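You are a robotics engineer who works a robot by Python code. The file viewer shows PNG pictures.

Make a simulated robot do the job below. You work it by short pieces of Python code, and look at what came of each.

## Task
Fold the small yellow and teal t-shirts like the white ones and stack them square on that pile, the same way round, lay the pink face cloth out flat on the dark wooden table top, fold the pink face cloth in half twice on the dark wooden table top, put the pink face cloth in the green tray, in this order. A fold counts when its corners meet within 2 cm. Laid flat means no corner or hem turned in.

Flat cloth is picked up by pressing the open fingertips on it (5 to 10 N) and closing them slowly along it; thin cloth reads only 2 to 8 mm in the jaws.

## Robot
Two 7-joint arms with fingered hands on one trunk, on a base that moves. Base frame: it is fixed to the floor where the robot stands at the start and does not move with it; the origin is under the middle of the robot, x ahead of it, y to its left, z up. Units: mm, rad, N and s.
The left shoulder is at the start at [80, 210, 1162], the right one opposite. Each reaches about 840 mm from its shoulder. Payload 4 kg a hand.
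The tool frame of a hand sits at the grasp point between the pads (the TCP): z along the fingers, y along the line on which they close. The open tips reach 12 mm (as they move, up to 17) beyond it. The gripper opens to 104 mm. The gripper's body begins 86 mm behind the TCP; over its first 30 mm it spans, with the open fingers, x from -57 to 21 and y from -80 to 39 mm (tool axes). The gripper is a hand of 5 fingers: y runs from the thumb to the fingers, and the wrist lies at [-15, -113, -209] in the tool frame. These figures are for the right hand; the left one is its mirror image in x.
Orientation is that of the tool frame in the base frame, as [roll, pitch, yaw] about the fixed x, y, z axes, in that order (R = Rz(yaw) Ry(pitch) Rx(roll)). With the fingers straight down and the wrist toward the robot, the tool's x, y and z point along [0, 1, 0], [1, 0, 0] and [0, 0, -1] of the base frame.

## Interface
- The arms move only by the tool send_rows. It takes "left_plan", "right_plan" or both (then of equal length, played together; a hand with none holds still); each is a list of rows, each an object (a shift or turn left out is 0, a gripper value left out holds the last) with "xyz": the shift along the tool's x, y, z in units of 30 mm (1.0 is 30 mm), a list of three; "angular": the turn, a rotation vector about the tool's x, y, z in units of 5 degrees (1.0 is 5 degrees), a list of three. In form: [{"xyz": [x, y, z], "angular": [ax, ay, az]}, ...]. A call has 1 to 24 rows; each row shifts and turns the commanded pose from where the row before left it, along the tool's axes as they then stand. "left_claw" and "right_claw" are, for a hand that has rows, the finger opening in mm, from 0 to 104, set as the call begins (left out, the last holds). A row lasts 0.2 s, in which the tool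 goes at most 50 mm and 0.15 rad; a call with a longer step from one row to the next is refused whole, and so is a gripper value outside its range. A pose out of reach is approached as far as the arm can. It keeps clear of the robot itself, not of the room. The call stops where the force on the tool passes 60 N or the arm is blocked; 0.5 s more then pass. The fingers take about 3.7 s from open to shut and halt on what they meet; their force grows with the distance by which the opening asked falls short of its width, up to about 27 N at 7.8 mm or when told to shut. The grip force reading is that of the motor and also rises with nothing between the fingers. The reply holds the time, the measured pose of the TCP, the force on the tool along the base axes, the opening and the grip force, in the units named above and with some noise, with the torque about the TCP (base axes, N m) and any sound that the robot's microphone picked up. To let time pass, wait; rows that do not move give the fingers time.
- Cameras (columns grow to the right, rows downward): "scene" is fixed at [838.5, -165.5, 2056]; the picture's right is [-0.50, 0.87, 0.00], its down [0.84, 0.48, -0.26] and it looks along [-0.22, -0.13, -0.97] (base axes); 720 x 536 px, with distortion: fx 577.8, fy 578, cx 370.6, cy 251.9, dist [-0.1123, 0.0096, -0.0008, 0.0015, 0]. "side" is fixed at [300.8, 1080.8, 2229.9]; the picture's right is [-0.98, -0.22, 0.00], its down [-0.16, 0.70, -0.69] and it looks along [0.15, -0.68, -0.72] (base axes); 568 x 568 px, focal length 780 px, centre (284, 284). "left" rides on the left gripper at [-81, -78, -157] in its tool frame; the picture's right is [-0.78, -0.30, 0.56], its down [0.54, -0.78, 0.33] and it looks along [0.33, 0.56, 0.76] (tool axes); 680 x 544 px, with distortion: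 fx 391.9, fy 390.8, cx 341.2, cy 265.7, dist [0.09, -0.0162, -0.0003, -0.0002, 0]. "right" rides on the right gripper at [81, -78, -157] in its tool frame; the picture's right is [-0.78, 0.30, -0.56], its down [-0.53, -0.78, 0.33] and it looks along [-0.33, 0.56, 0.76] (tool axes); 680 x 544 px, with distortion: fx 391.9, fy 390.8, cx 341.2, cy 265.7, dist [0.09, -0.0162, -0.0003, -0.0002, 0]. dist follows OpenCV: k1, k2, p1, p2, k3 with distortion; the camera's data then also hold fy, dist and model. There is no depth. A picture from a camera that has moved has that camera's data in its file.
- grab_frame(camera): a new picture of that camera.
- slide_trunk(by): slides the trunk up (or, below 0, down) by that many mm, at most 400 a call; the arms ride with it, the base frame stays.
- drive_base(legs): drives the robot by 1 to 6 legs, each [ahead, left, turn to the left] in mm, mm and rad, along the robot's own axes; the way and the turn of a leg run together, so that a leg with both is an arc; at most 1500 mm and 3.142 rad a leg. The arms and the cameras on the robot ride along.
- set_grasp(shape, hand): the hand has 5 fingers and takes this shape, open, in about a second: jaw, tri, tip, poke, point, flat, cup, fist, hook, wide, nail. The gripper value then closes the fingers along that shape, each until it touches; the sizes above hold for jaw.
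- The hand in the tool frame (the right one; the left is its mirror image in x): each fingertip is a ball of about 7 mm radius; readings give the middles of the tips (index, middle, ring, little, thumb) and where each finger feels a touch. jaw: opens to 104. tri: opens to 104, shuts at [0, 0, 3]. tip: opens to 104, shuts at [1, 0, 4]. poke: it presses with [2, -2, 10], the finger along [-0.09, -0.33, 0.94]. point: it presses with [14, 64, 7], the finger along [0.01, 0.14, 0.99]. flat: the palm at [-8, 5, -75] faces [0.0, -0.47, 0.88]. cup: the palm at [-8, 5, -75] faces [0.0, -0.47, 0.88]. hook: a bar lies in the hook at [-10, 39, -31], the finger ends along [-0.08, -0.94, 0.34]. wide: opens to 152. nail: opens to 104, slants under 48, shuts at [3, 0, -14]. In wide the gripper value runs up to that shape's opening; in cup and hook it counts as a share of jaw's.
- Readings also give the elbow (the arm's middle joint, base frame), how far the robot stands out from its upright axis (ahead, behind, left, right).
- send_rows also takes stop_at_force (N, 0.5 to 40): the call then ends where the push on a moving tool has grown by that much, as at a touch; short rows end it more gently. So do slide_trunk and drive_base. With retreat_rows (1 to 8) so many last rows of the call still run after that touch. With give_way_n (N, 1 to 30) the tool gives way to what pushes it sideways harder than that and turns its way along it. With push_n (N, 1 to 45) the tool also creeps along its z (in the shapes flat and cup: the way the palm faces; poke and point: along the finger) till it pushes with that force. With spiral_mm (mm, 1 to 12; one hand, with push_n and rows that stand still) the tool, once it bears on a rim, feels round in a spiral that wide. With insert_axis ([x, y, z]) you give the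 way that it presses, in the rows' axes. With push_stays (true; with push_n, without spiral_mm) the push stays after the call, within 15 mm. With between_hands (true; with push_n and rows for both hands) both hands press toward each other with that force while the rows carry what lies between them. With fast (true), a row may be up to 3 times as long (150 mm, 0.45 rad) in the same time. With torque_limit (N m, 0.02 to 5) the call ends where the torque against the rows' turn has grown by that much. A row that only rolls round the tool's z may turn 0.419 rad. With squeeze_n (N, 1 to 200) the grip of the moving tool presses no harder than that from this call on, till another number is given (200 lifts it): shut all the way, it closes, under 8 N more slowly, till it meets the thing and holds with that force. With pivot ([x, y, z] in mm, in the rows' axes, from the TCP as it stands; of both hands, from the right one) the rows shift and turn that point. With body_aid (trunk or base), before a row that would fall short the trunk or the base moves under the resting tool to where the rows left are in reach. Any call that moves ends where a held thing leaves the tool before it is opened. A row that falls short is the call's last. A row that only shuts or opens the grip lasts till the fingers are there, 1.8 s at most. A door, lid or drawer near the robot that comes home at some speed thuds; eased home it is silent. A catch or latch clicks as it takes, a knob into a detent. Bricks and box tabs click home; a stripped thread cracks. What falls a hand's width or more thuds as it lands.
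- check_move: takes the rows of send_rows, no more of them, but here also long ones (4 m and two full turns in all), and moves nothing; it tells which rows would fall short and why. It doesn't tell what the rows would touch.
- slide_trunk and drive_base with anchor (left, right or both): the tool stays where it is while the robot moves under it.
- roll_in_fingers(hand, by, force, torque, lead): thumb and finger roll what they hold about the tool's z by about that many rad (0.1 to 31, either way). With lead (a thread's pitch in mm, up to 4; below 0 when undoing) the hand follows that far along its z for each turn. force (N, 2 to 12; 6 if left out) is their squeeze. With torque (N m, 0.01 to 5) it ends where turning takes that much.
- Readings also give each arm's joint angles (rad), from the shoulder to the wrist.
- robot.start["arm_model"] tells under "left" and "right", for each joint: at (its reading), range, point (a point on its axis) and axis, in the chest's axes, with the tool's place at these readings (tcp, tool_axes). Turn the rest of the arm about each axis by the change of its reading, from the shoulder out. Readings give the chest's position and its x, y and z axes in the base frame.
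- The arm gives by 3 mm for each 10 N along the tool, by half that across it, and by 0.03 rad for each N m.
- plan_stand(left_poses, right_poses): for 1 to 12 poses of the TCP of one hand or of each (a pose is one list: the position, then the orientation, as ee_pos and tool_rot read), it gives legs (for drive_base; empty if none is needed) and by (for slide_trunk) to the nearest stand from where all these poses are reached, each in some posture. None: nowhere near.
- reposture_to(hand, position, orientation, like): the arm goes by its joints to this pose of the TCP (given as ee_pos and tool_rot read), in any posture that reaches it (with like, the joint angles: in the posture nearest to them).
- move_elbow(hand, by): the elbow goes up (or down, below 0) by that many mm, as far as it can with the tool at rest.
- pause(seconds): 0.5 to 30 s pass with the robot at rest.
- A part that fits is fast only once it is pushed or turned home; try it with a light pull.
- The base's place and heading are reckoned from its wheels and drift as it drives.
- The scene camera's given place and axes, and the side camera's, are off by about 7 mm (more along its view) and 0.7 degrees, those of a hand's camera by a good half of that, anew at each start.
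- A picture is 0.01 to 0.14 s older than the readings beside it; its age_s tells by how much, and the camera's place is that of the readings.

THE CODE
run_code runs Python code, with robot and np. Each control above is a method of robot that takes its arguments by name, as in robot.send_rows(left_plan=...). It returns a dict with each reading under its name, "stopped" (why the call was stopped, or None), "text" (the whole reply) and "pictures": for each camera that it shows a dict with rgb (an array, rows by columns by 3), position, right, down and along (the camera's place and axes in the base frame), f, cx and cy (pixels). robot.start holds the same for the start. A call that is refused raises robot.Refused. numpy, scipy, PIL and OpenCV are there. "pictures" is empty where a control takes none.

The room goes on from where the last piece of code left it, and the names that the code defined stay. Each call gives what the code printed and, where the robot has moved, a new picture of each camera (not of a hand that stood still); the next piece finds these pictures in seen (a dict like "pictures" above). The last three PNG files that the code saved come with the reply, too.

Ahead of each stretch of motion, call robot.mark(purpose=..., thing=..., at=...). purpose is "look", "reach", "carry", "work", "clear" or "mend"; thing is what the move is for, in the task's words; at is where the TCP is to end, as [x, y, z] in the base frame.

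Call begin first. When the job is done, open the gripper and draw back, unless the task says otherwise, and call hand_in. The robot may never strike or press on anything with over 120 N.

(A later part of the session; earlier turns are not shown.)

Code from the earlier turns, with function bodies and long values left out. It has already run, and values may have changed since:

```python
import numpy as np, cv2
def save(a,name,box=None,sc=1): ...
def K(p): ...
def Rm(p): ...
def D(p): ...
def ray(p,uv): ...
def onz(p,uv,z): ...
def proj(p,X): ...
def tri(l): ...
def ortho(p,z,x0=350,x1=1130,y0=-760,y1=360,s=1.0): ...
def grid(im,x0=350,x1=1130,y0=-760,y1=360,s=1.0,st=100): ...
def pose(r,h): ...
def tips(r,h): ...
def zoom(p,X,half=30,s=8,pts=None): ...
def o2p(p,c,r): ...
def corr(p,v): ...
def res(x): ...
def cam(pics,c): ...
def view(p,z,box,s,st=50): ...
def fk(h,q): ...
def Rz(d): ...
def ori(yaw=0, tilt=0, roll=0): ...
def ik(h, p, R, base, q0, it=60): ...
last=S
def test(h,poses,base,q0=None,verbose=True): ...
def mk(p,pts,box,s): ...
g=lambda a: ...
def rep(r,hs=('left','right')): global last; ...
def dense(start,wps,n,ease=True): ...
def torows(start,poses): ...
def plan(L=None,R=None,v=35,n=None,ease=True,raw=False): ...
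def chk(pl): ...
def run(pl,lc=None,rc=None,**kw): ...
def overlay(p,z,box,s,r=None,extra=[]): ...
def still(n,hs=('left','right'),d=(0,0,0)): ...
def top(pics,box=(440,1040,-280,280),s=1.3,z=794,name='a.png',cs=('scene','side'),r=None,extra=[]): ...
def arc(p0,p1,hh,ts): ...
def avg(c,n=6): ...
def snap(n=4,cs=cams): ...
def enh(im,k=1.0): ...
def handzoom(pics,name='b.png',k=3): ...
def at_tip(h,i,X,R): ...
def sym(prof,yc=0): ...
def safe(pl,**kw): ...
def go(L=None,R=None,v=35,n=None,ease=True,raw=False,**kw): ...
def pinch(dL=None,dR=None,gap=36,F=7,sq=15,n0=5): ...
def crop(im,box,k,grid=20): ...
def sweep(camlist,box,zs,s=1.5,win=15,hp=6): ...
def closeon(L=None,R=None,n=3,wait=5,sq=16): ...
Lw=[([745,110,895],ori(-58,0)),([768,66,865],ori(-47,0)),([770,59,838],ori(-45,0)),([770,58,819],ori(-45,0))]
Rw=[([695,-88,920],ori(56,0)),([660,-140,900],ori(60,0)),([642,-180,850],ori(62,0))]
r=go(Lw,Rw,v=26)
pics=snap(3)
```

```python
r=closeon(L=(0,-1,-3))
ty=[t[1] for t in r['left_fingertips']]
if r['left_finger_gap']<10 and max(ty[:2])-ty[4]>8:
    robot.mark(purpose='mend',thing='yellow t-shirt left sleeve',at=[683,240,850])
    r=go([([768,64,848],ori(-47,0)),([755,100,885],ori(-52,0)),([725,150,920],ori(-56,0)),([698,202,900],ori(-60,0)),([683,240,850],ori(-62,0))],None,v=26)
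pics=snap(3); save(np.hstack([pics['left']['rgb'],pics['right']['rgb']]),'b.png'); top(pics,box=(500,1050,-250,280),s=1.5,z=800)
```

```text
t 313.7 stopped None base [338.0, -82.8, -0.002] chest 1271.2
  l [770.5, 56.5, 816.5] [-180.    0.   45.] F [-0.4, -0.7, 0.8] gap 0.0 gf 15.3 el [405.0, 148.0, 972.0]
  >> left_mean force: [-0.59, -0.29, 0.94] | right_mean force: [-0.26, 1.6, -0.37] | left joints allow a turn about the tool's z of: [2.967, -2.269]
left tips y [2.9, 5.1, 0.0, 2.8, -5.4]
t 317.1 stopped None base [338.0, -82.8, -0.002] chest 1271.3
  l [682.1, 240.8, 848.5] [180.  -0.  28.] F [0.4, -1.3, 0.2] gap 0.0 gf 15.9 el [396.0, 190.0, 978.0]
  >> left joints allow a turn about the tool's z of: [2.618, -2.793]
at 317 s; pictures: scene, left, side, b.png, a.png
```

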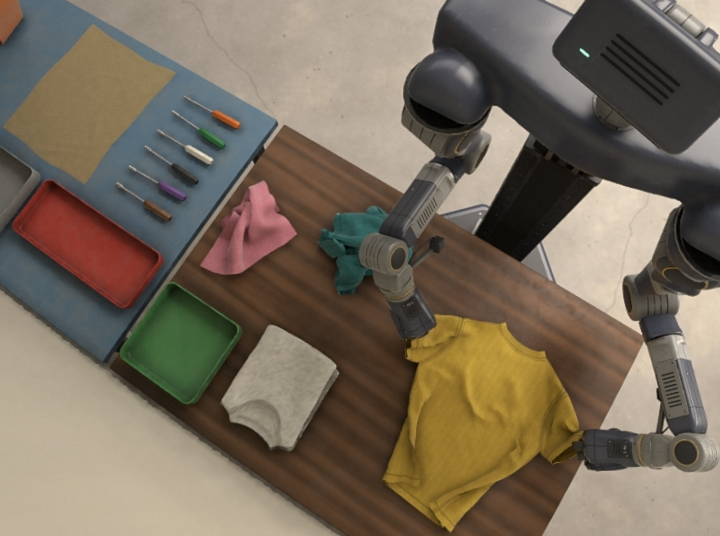

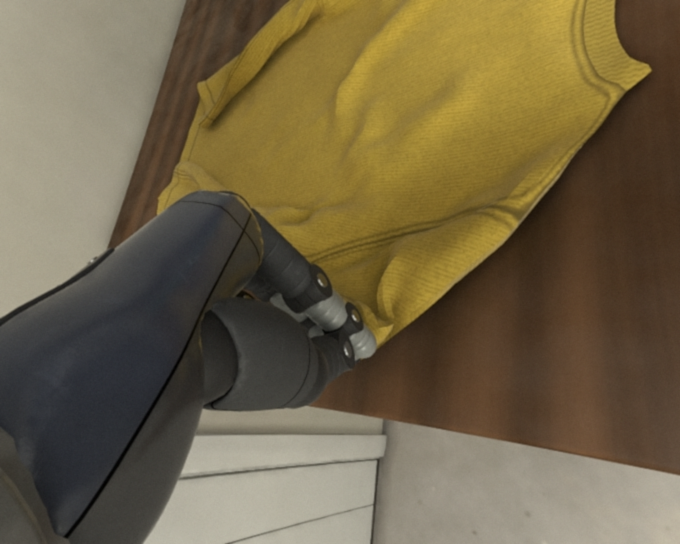

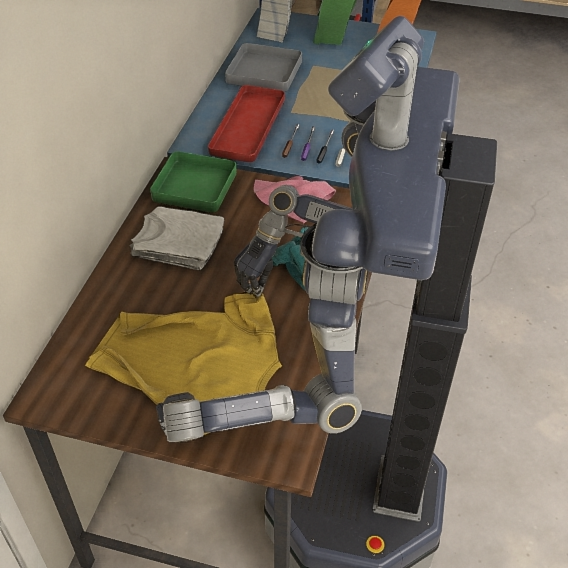

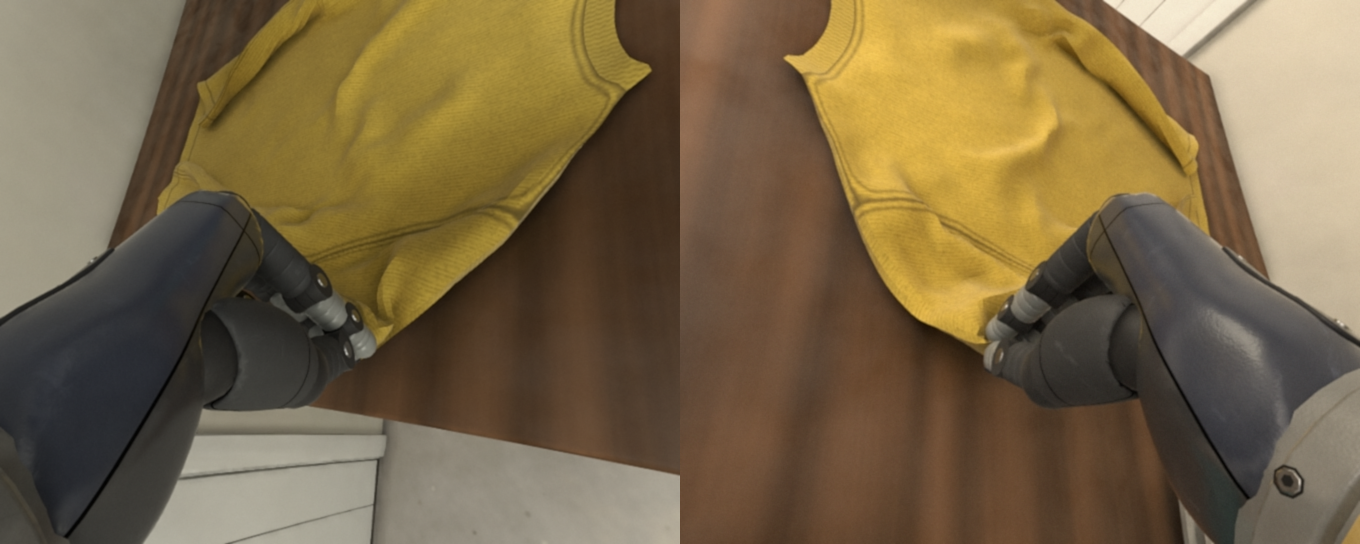

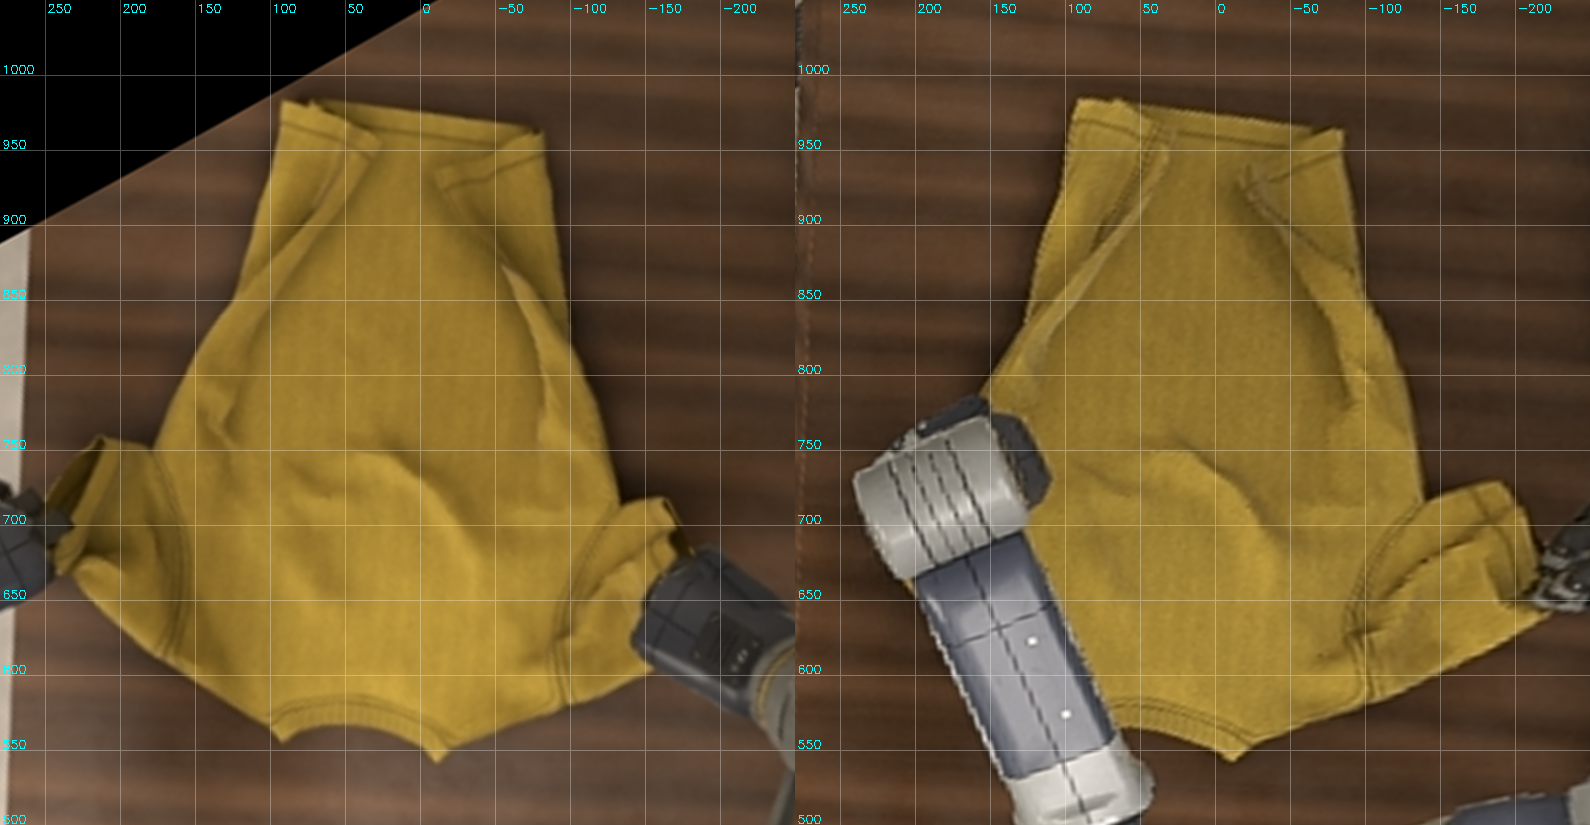

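```python
def S(u,v,z): return [973-.996*u+.085*v,4+.085*u+.996*v,z]
robot.mark(purpose='work',thing='yellow t-shirt left sleeve',at=S(318,-52,824))
Lw=[(S(315,175,895),ori(-66,0)),(S(316,95,918),ori(-74,0)),(S(317,15,895),ori(-82,0)),(S(318,-35,852),ori(-88,0)),(S(318,-52,824),ori(-90,0))]
r=go(Lw,None,v=30)
pics=snap(3); save(np.hstack([pics['left']['rgb'],pics['right']['rgb']]),'b.png'); top(pics,box=(500,1050,-250,280),s=1.5,z=802)
```

```text
t 321.0 stopped None base [338.0, -82.8, -0.002] chest 1271.5
  l [651.2, -22.3, 823.6] [-180.   -0.   -0.] F [-0.4, 0.2, 1.4] gap 0.0 gf 16.0 el [371.0, 54.0, 983.0]
  >> left joints allow a turn about the tool's z of: [3.142, -0.349]
at 321 s; pictures: scene, left, side, b.png, a.png
```

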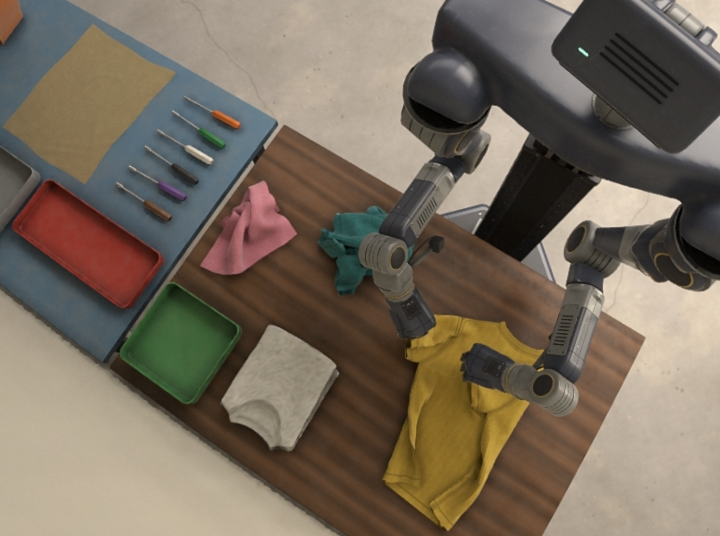

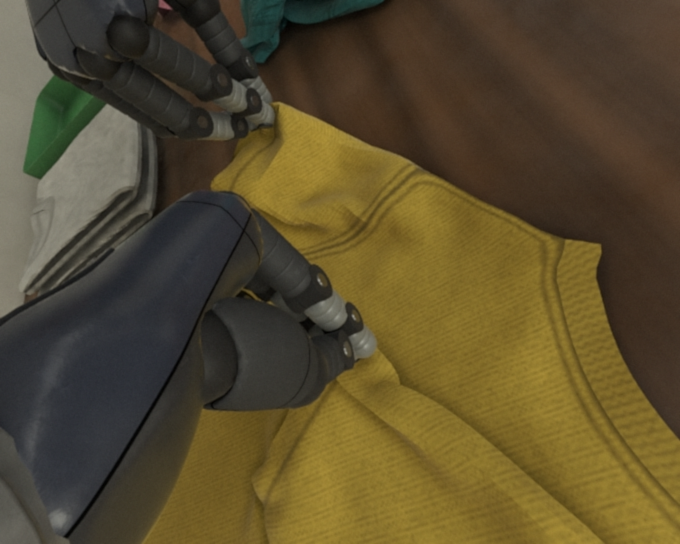

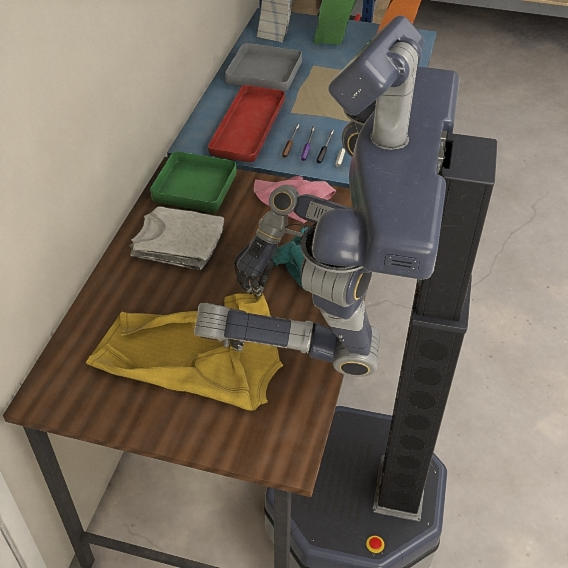

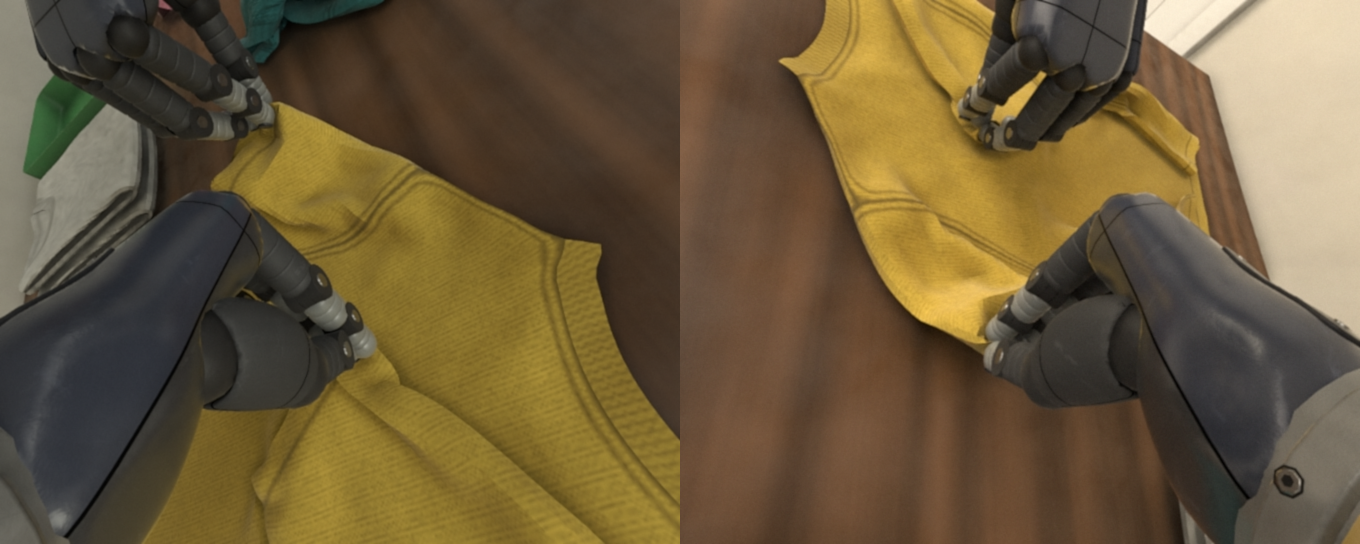

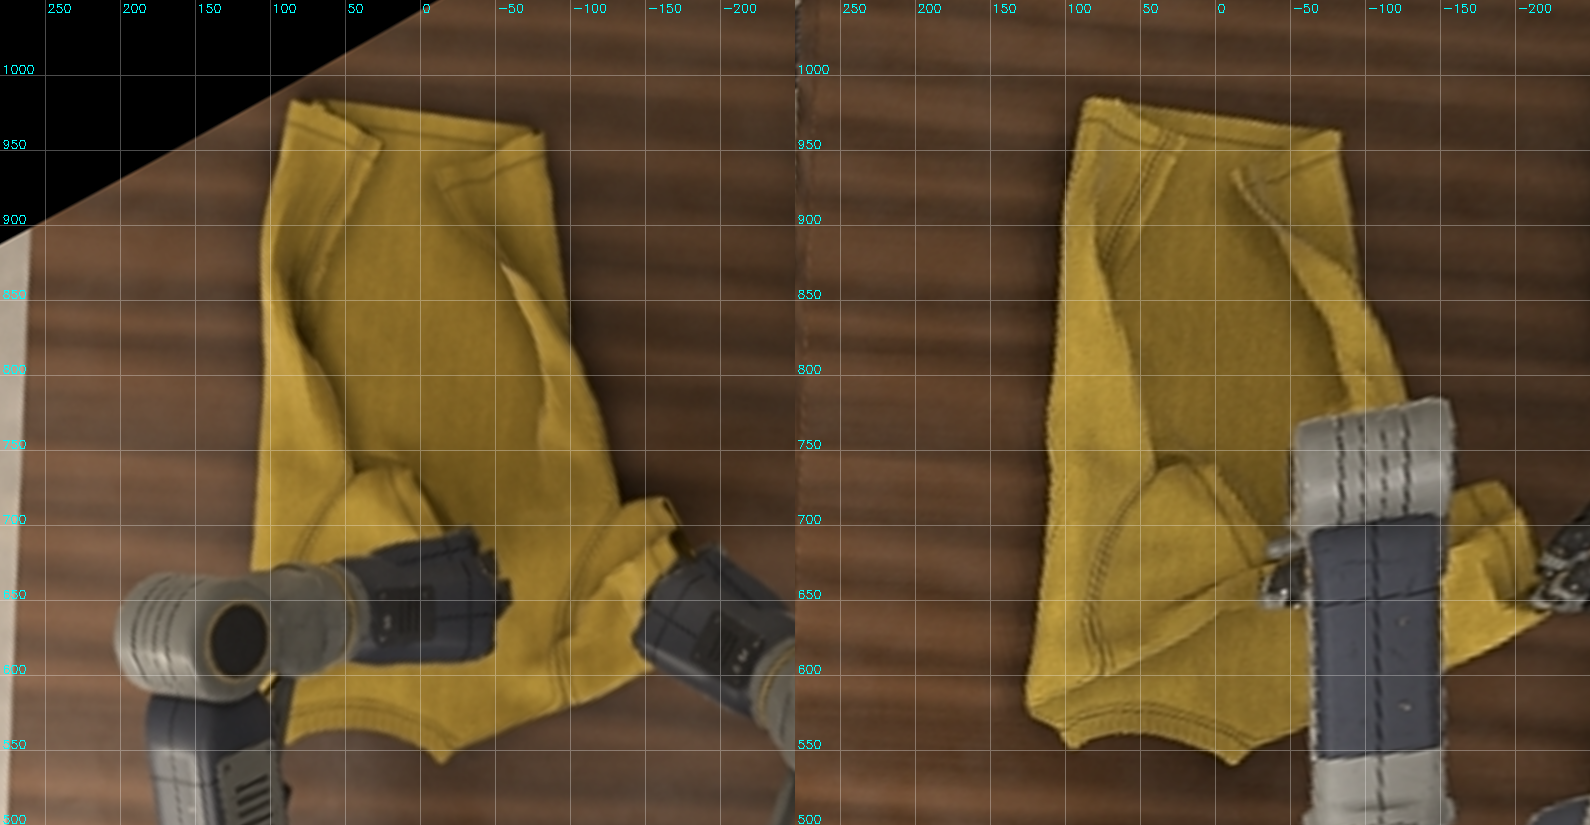

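```python
robot.mark(purpose='clear',thing='yellow t-shirt left sleeve',at=[610,150,880])
r=go([(S(318,-54,820),None)],None,n=7,ease=False,lc=40)
robot.mark(purpose='work',thing='yellow t-shirt right sleeve',at=S(318,52,830))
Lw=[(S(318,-52,850),ori(-88,0)),(S(335,10,890),ori(-72,0)),([612,130,890],ori(-55,2)),([600,190,880],ori(-48,3)),([598,195,878],ori(-48,3))]
Rw=[(S(316,-205,860),ori(62,0)),(S(315,-170,897),ori(66,0)),(S(316,-92,920),ori(74,0)),(S(317,-12,898),ori(82,0)),(S(318,36,858),ori(88,0)),(S(318,52,830),ori(90,0))]
pl=plan(Lw,None,v=40); n=len(pl['left_plan']); pr=plan(None,Rw,v=30)
k=4
N=k+len(pr['right_plan']); Z0={'xyz':[0,0,0]}
PL={'left_plan':pl['left_plan']+[Z0]*(N-n),'right_plan':[Z0]*k+pr['right_plan']}
print(n,N); r=safe(PL)
pics=snap(3); save(np.hstack([pics['left']['rgb'],pics['right']['rgb']]),'b.png'); top(pics,box=(500,1050,-250,280),s=1.5,z=802)
```

```text
t 323.7 stopped None base [338.0, -82.8, -0.002] chest 1271.5
  l [651.9, -22.6, 820.5] [-180.   -0.   -0.] F [0.7, -1.6, -0.7] gap 37.8 gf 0.0 el [371.0, 55.0, 983.0]
  >> left joints allow a turn about the tool's z of: [3.142, -0.349]
9 19
t 327.8 stopped None base [338.0, -82.8, -0.002] chest 1271.1
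  l [597.7, 195.7, 878.6] [177.   0.  42.] F [-0.5, -0.8, -0.8] gap 37.8 gf 0.0 el [398.0, 44.0, 983.0]
  r [660.3, 83.7, 829.7] [-180.    0. -180.] F [0.4, -0.2, 1.5] gap 0.0 gf 15.9 el [511.0, -277.0, 986.0]
  >> left joints allow a turn about the tool's z of: [0.0, -1.571] | right joints allow a turn about the tool's z of: [2.443, -1.92]
at 328 s; pictures: scene, right, left, side, b.png, a.png
```

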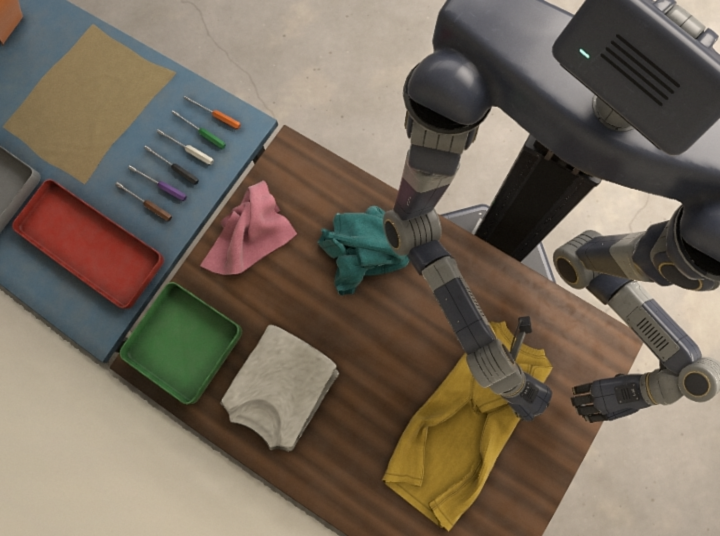

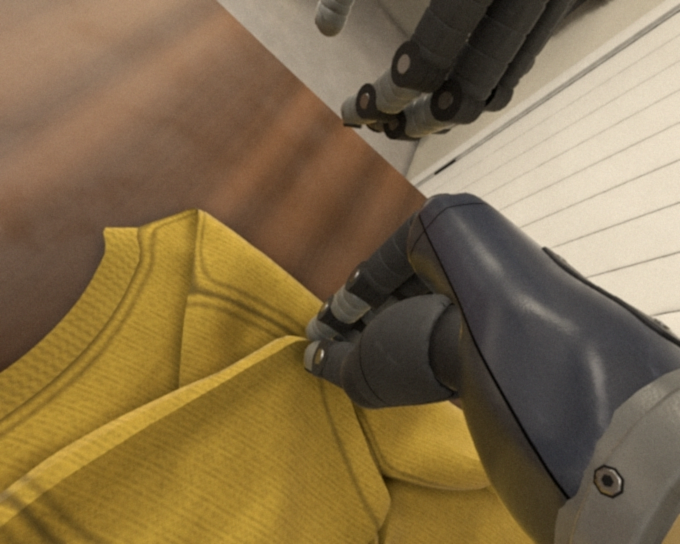

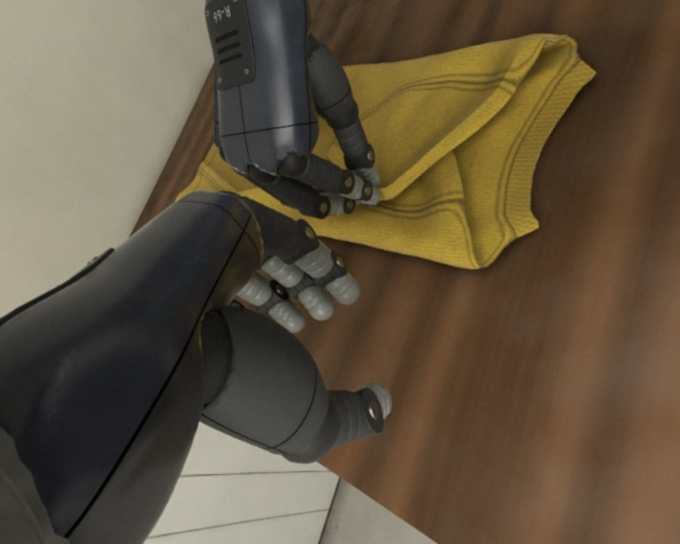

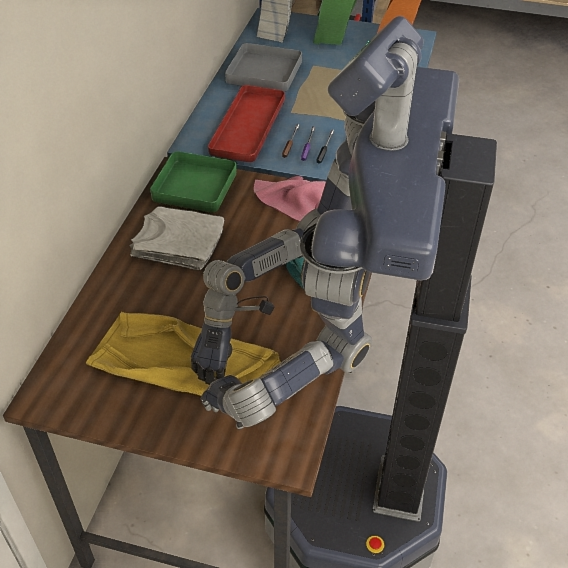

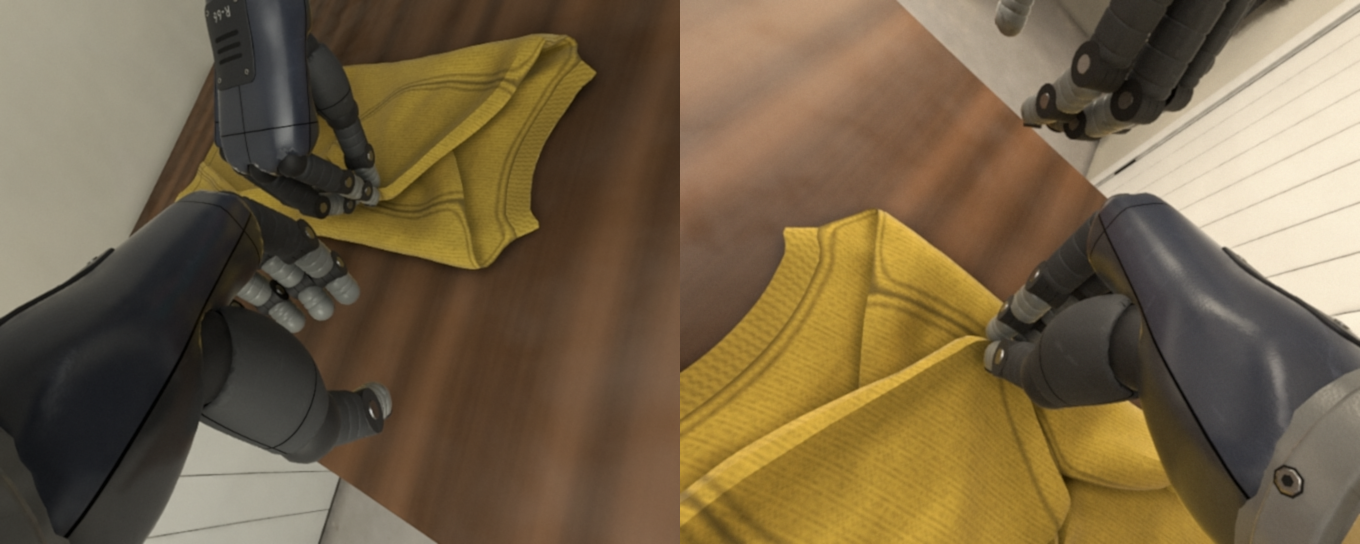

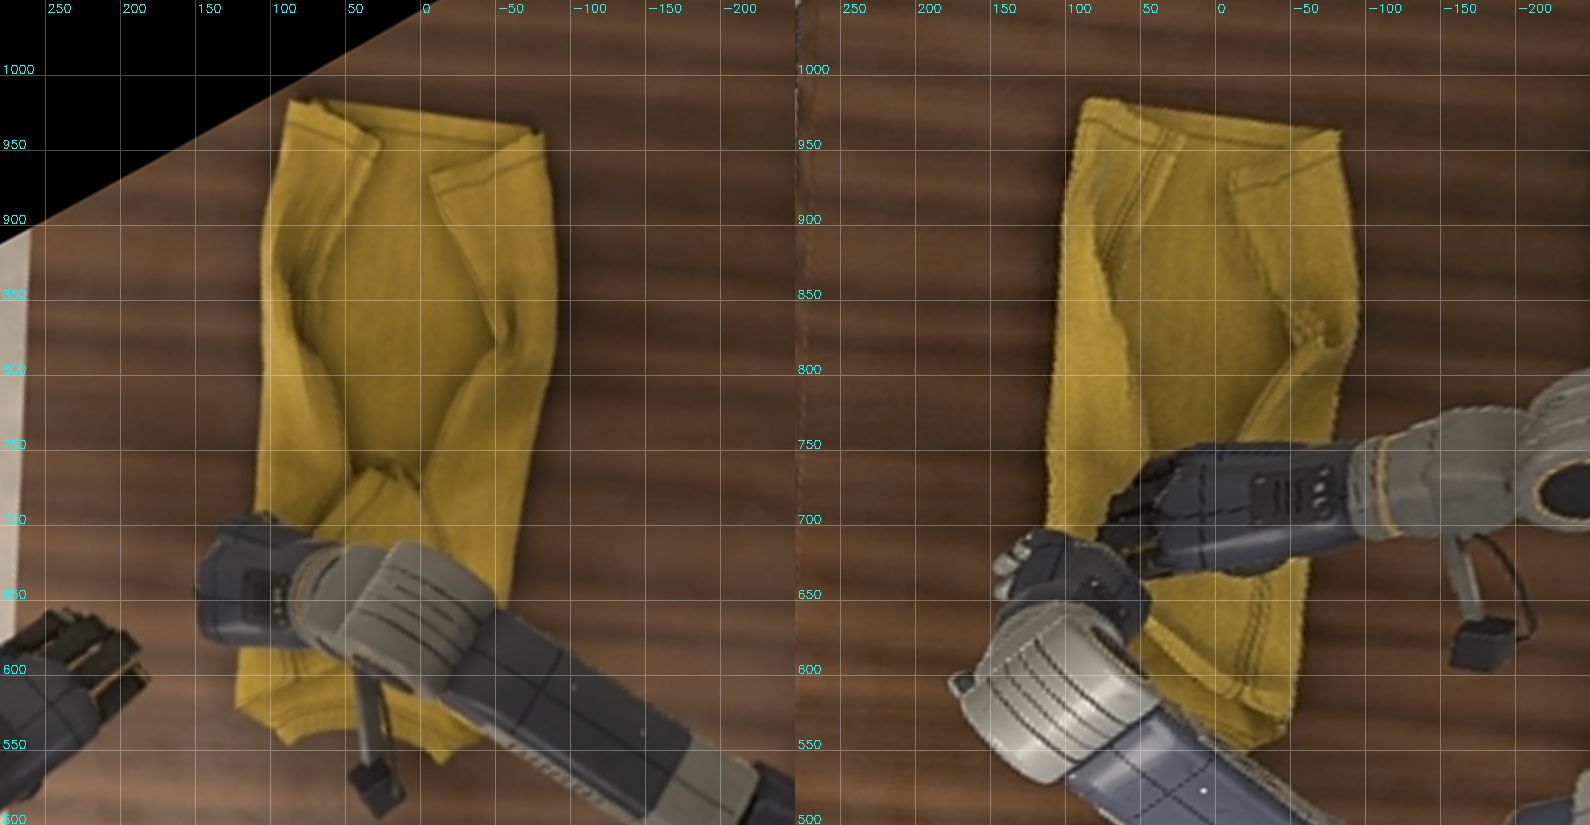

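```python
robot.mark(purpose='clear',thing='yellow t-shirt right sleeve',at=S(318,54,825))
r=go(None,[(S(318,55,825),None)],n=7,ease=False,rc=40)
robot.mark(purpose='reach',thing='yellow t-shirt side flaps',at=[835,-130,875])
Lw=[([700,190,890],ori(-62,2)),([835,150,880],ori(-80,0))]
Rw=[(S(318,54,856),ori(90,0)),([720,0,895],ori(86,0)),([825,-125,880],ori(82,0))]
r=go(Lw,Rw,v=38)
pics=snap(4); save(np.hstack([pics['left']['rgb'],pics['right']['rgb']]),'b.png'); top(pics,box=(500,1050,-250,280),s=1.5,z=802)
top(pics,box=(700,1010,-130,150),s=2.6,z=805,cs=('left','right'),name='c.png')
```

```text
t 330.2 stopped None base [338.0, -82.8, -0.002] chest 1271.1
  r [660.5, 85.2, 825.2] [-180.    0. -180.] F [-0.6, -0.4, 1.4] gap 39.9 gf 0.0 el [511.0, -277.0, 986.0]
  >> right joints allow a turn about the tool's z of: [2.269, -1.92]
t 333.4 stopped None base [338.0, -82.8, -0.002] chest 1271.4
  l [835.3, 149.9, 880.6] [-180.   -0.   10.] F [-1.8, -0.4, -0.1] gap 37.8 gf 0.1 el [533.0, 253.0, 1026.0]
  r [824.8, -125.0, 880.1] [-180.   -0.  172.] F [-0.7, 1.1, 0.7] gap 39.9 gf 0.0 el [548.0, -326.0, 1003.0]
  >> left joints allow a turn about the tool's z of: [1.92, -4.712] | right joints allow a turn about the tool's z of: [4.189, -2.094]
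at 333 s; pictures: scene, right, left, side, b.png, a.png, c.png
```

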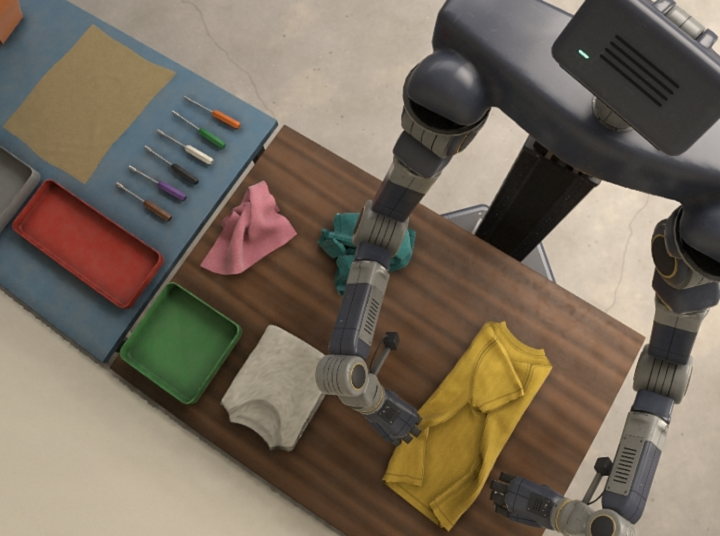

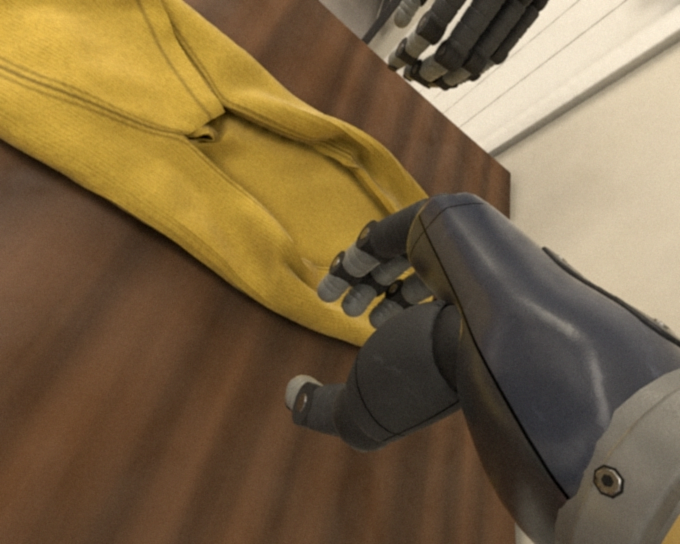

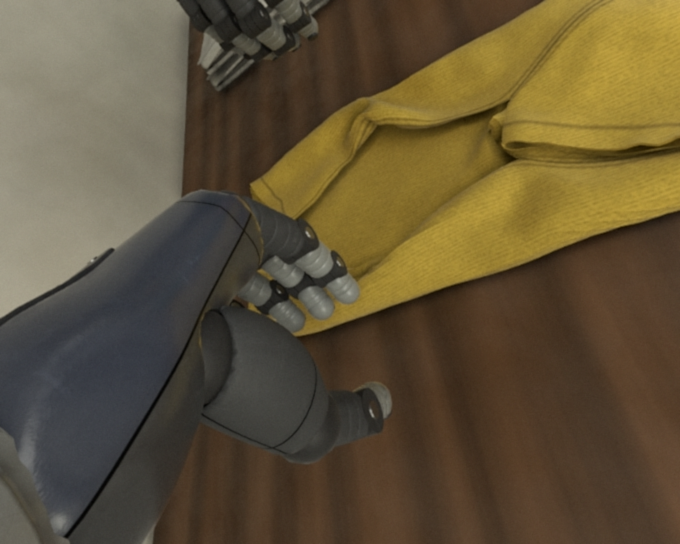

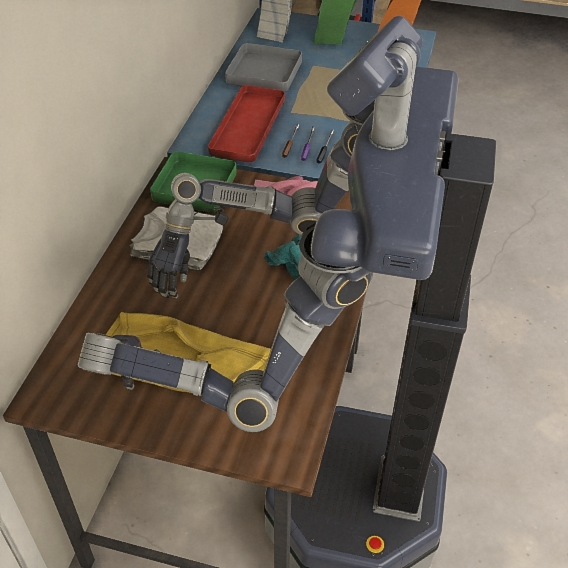

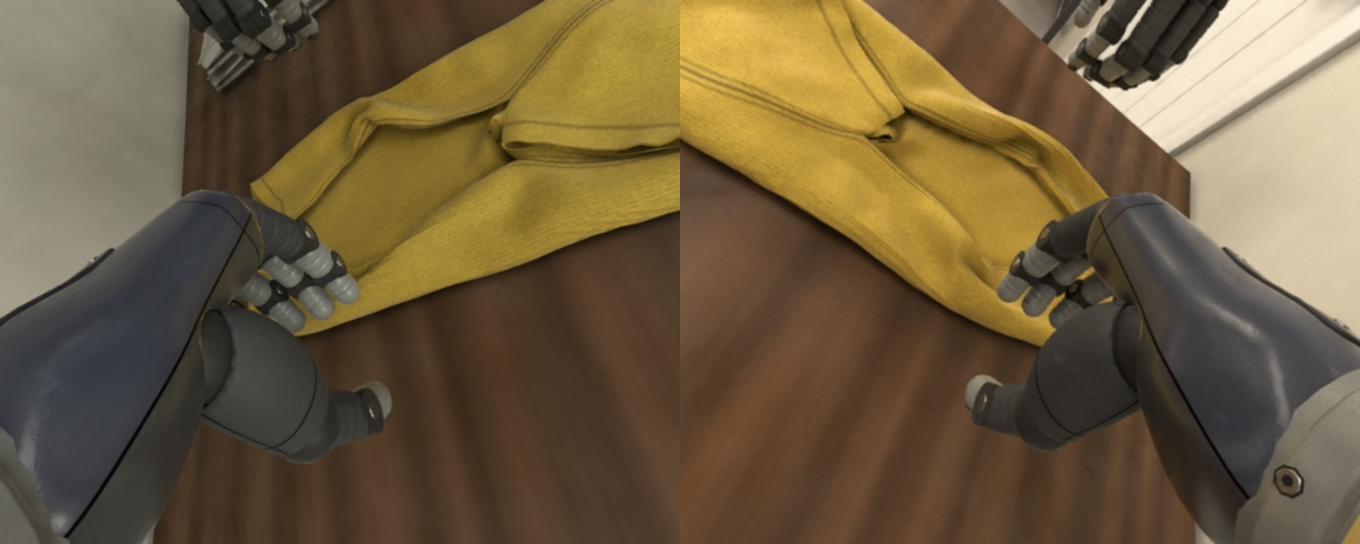

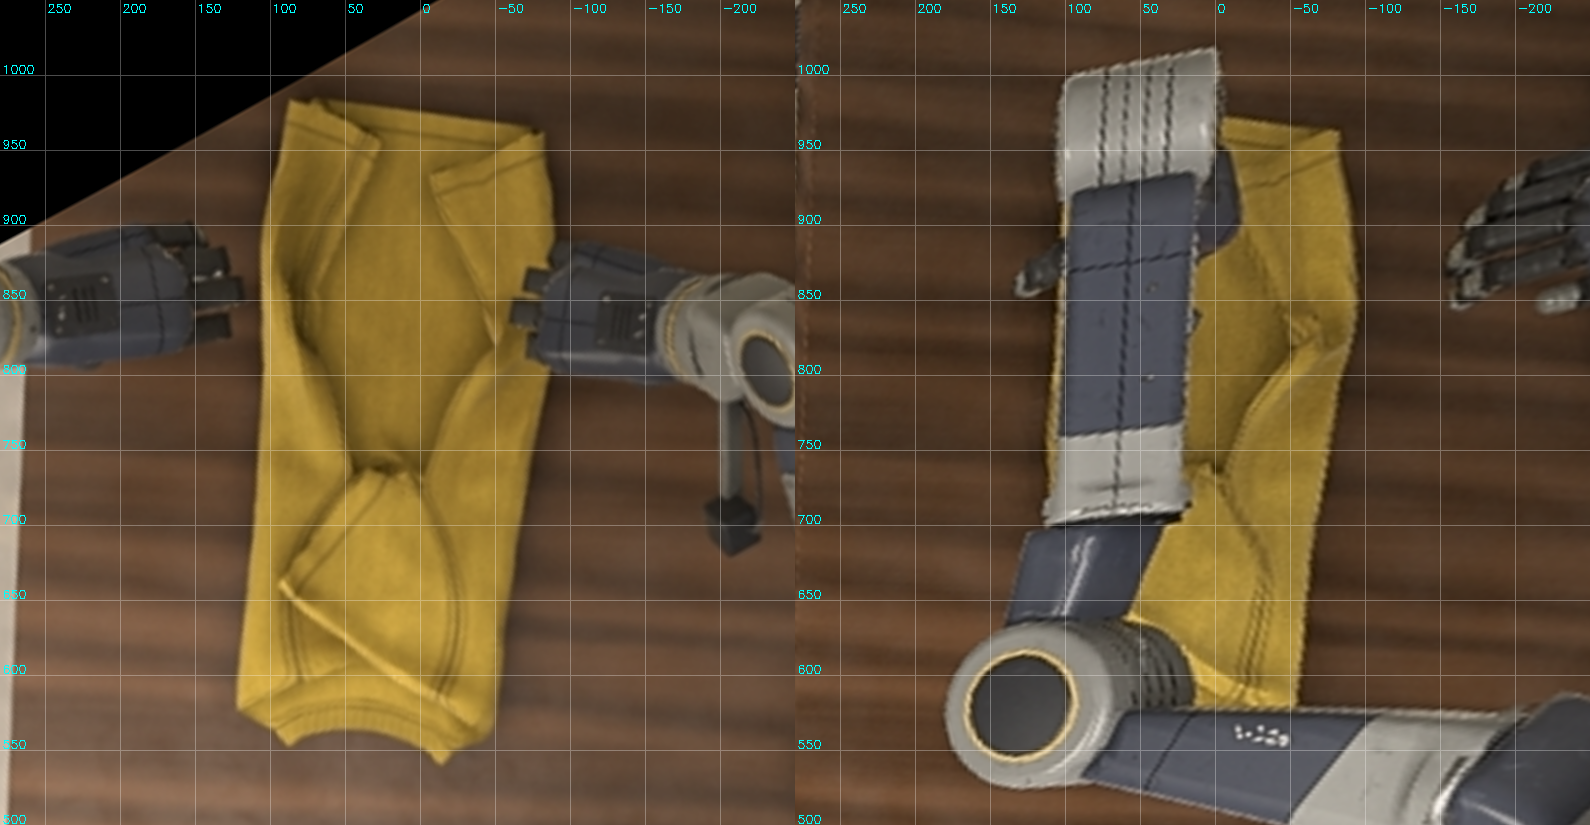

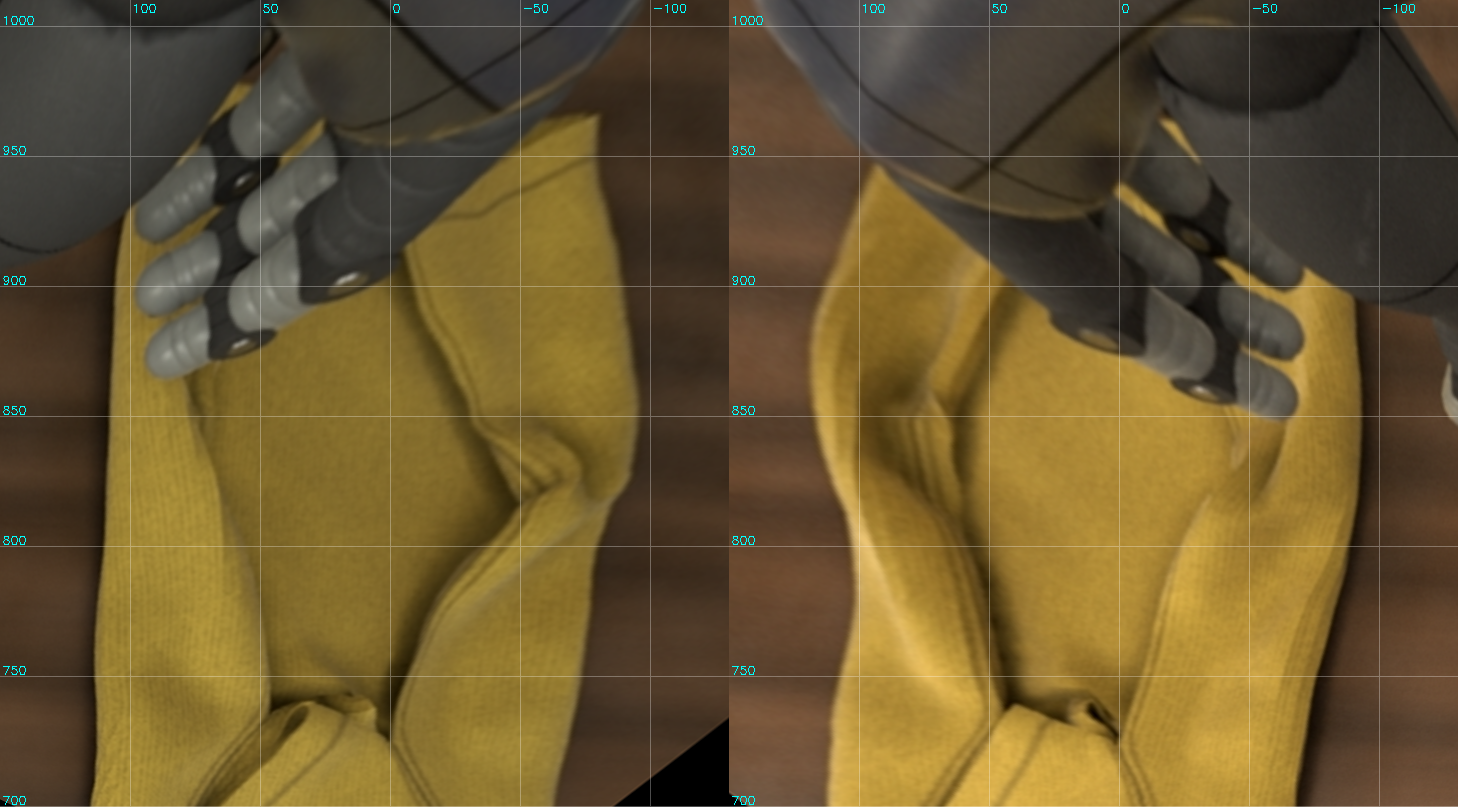

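```python
RL,RR=ori(-88,-10),ori(88,-10)
Lw=[at_tip('left',1,(850,128,830),ori(-86,-8)),at_tip('left',1,(850,112,815),RL),at_tip('left',1,(850,90,813),RL),at_tip('left',1,(850,66,812),RL)]
Rw=[at_tip('right',1,(836,-112,828),ori(86,-8)),at_tip('right',1,(836,-96,814),RR),at_tip('right',1,(836,-60,812),RR),at_tip('right',1,(836,-24,812),RR)]
robot.mark(purpose='work',thing='yellow t-shirt side flaps',at=list(Rw[-1][0]))
r=go(Lw,Rw,v=18)
pics=snap(3); save(np.hstack([pics['left']['rgb'],pics['right']['rgb']]),'b.png'); top(pics,box=(500,1050,-250,280),s=1.5,z=802)
```

```text
t 336.0 stopped None base [338.0, -82.8, -0.002] chest 1271.5
  l [837.3, 92.1, 819.9] [-170.    0.    2.] F [-1.0, 1.1, -0.1] gap 37.8 gf 0.0 el [555.0, 231.0, 1027.0]
  r [825.3, -49.0, 819.1] [-170.    0.  178.] F [-0.1, -0.9, 0.1] gap 39.9 gf 0.1 el [582.0, -289.0, 1021.0]
  >> left joints allow a turn about the tool's z of: [1.745, -2.793] | right joints allow a turn about the tool's z of: [2.793, -0.873]
at 337 s; pictures: scene, right, left, side, b.png, a.png
```

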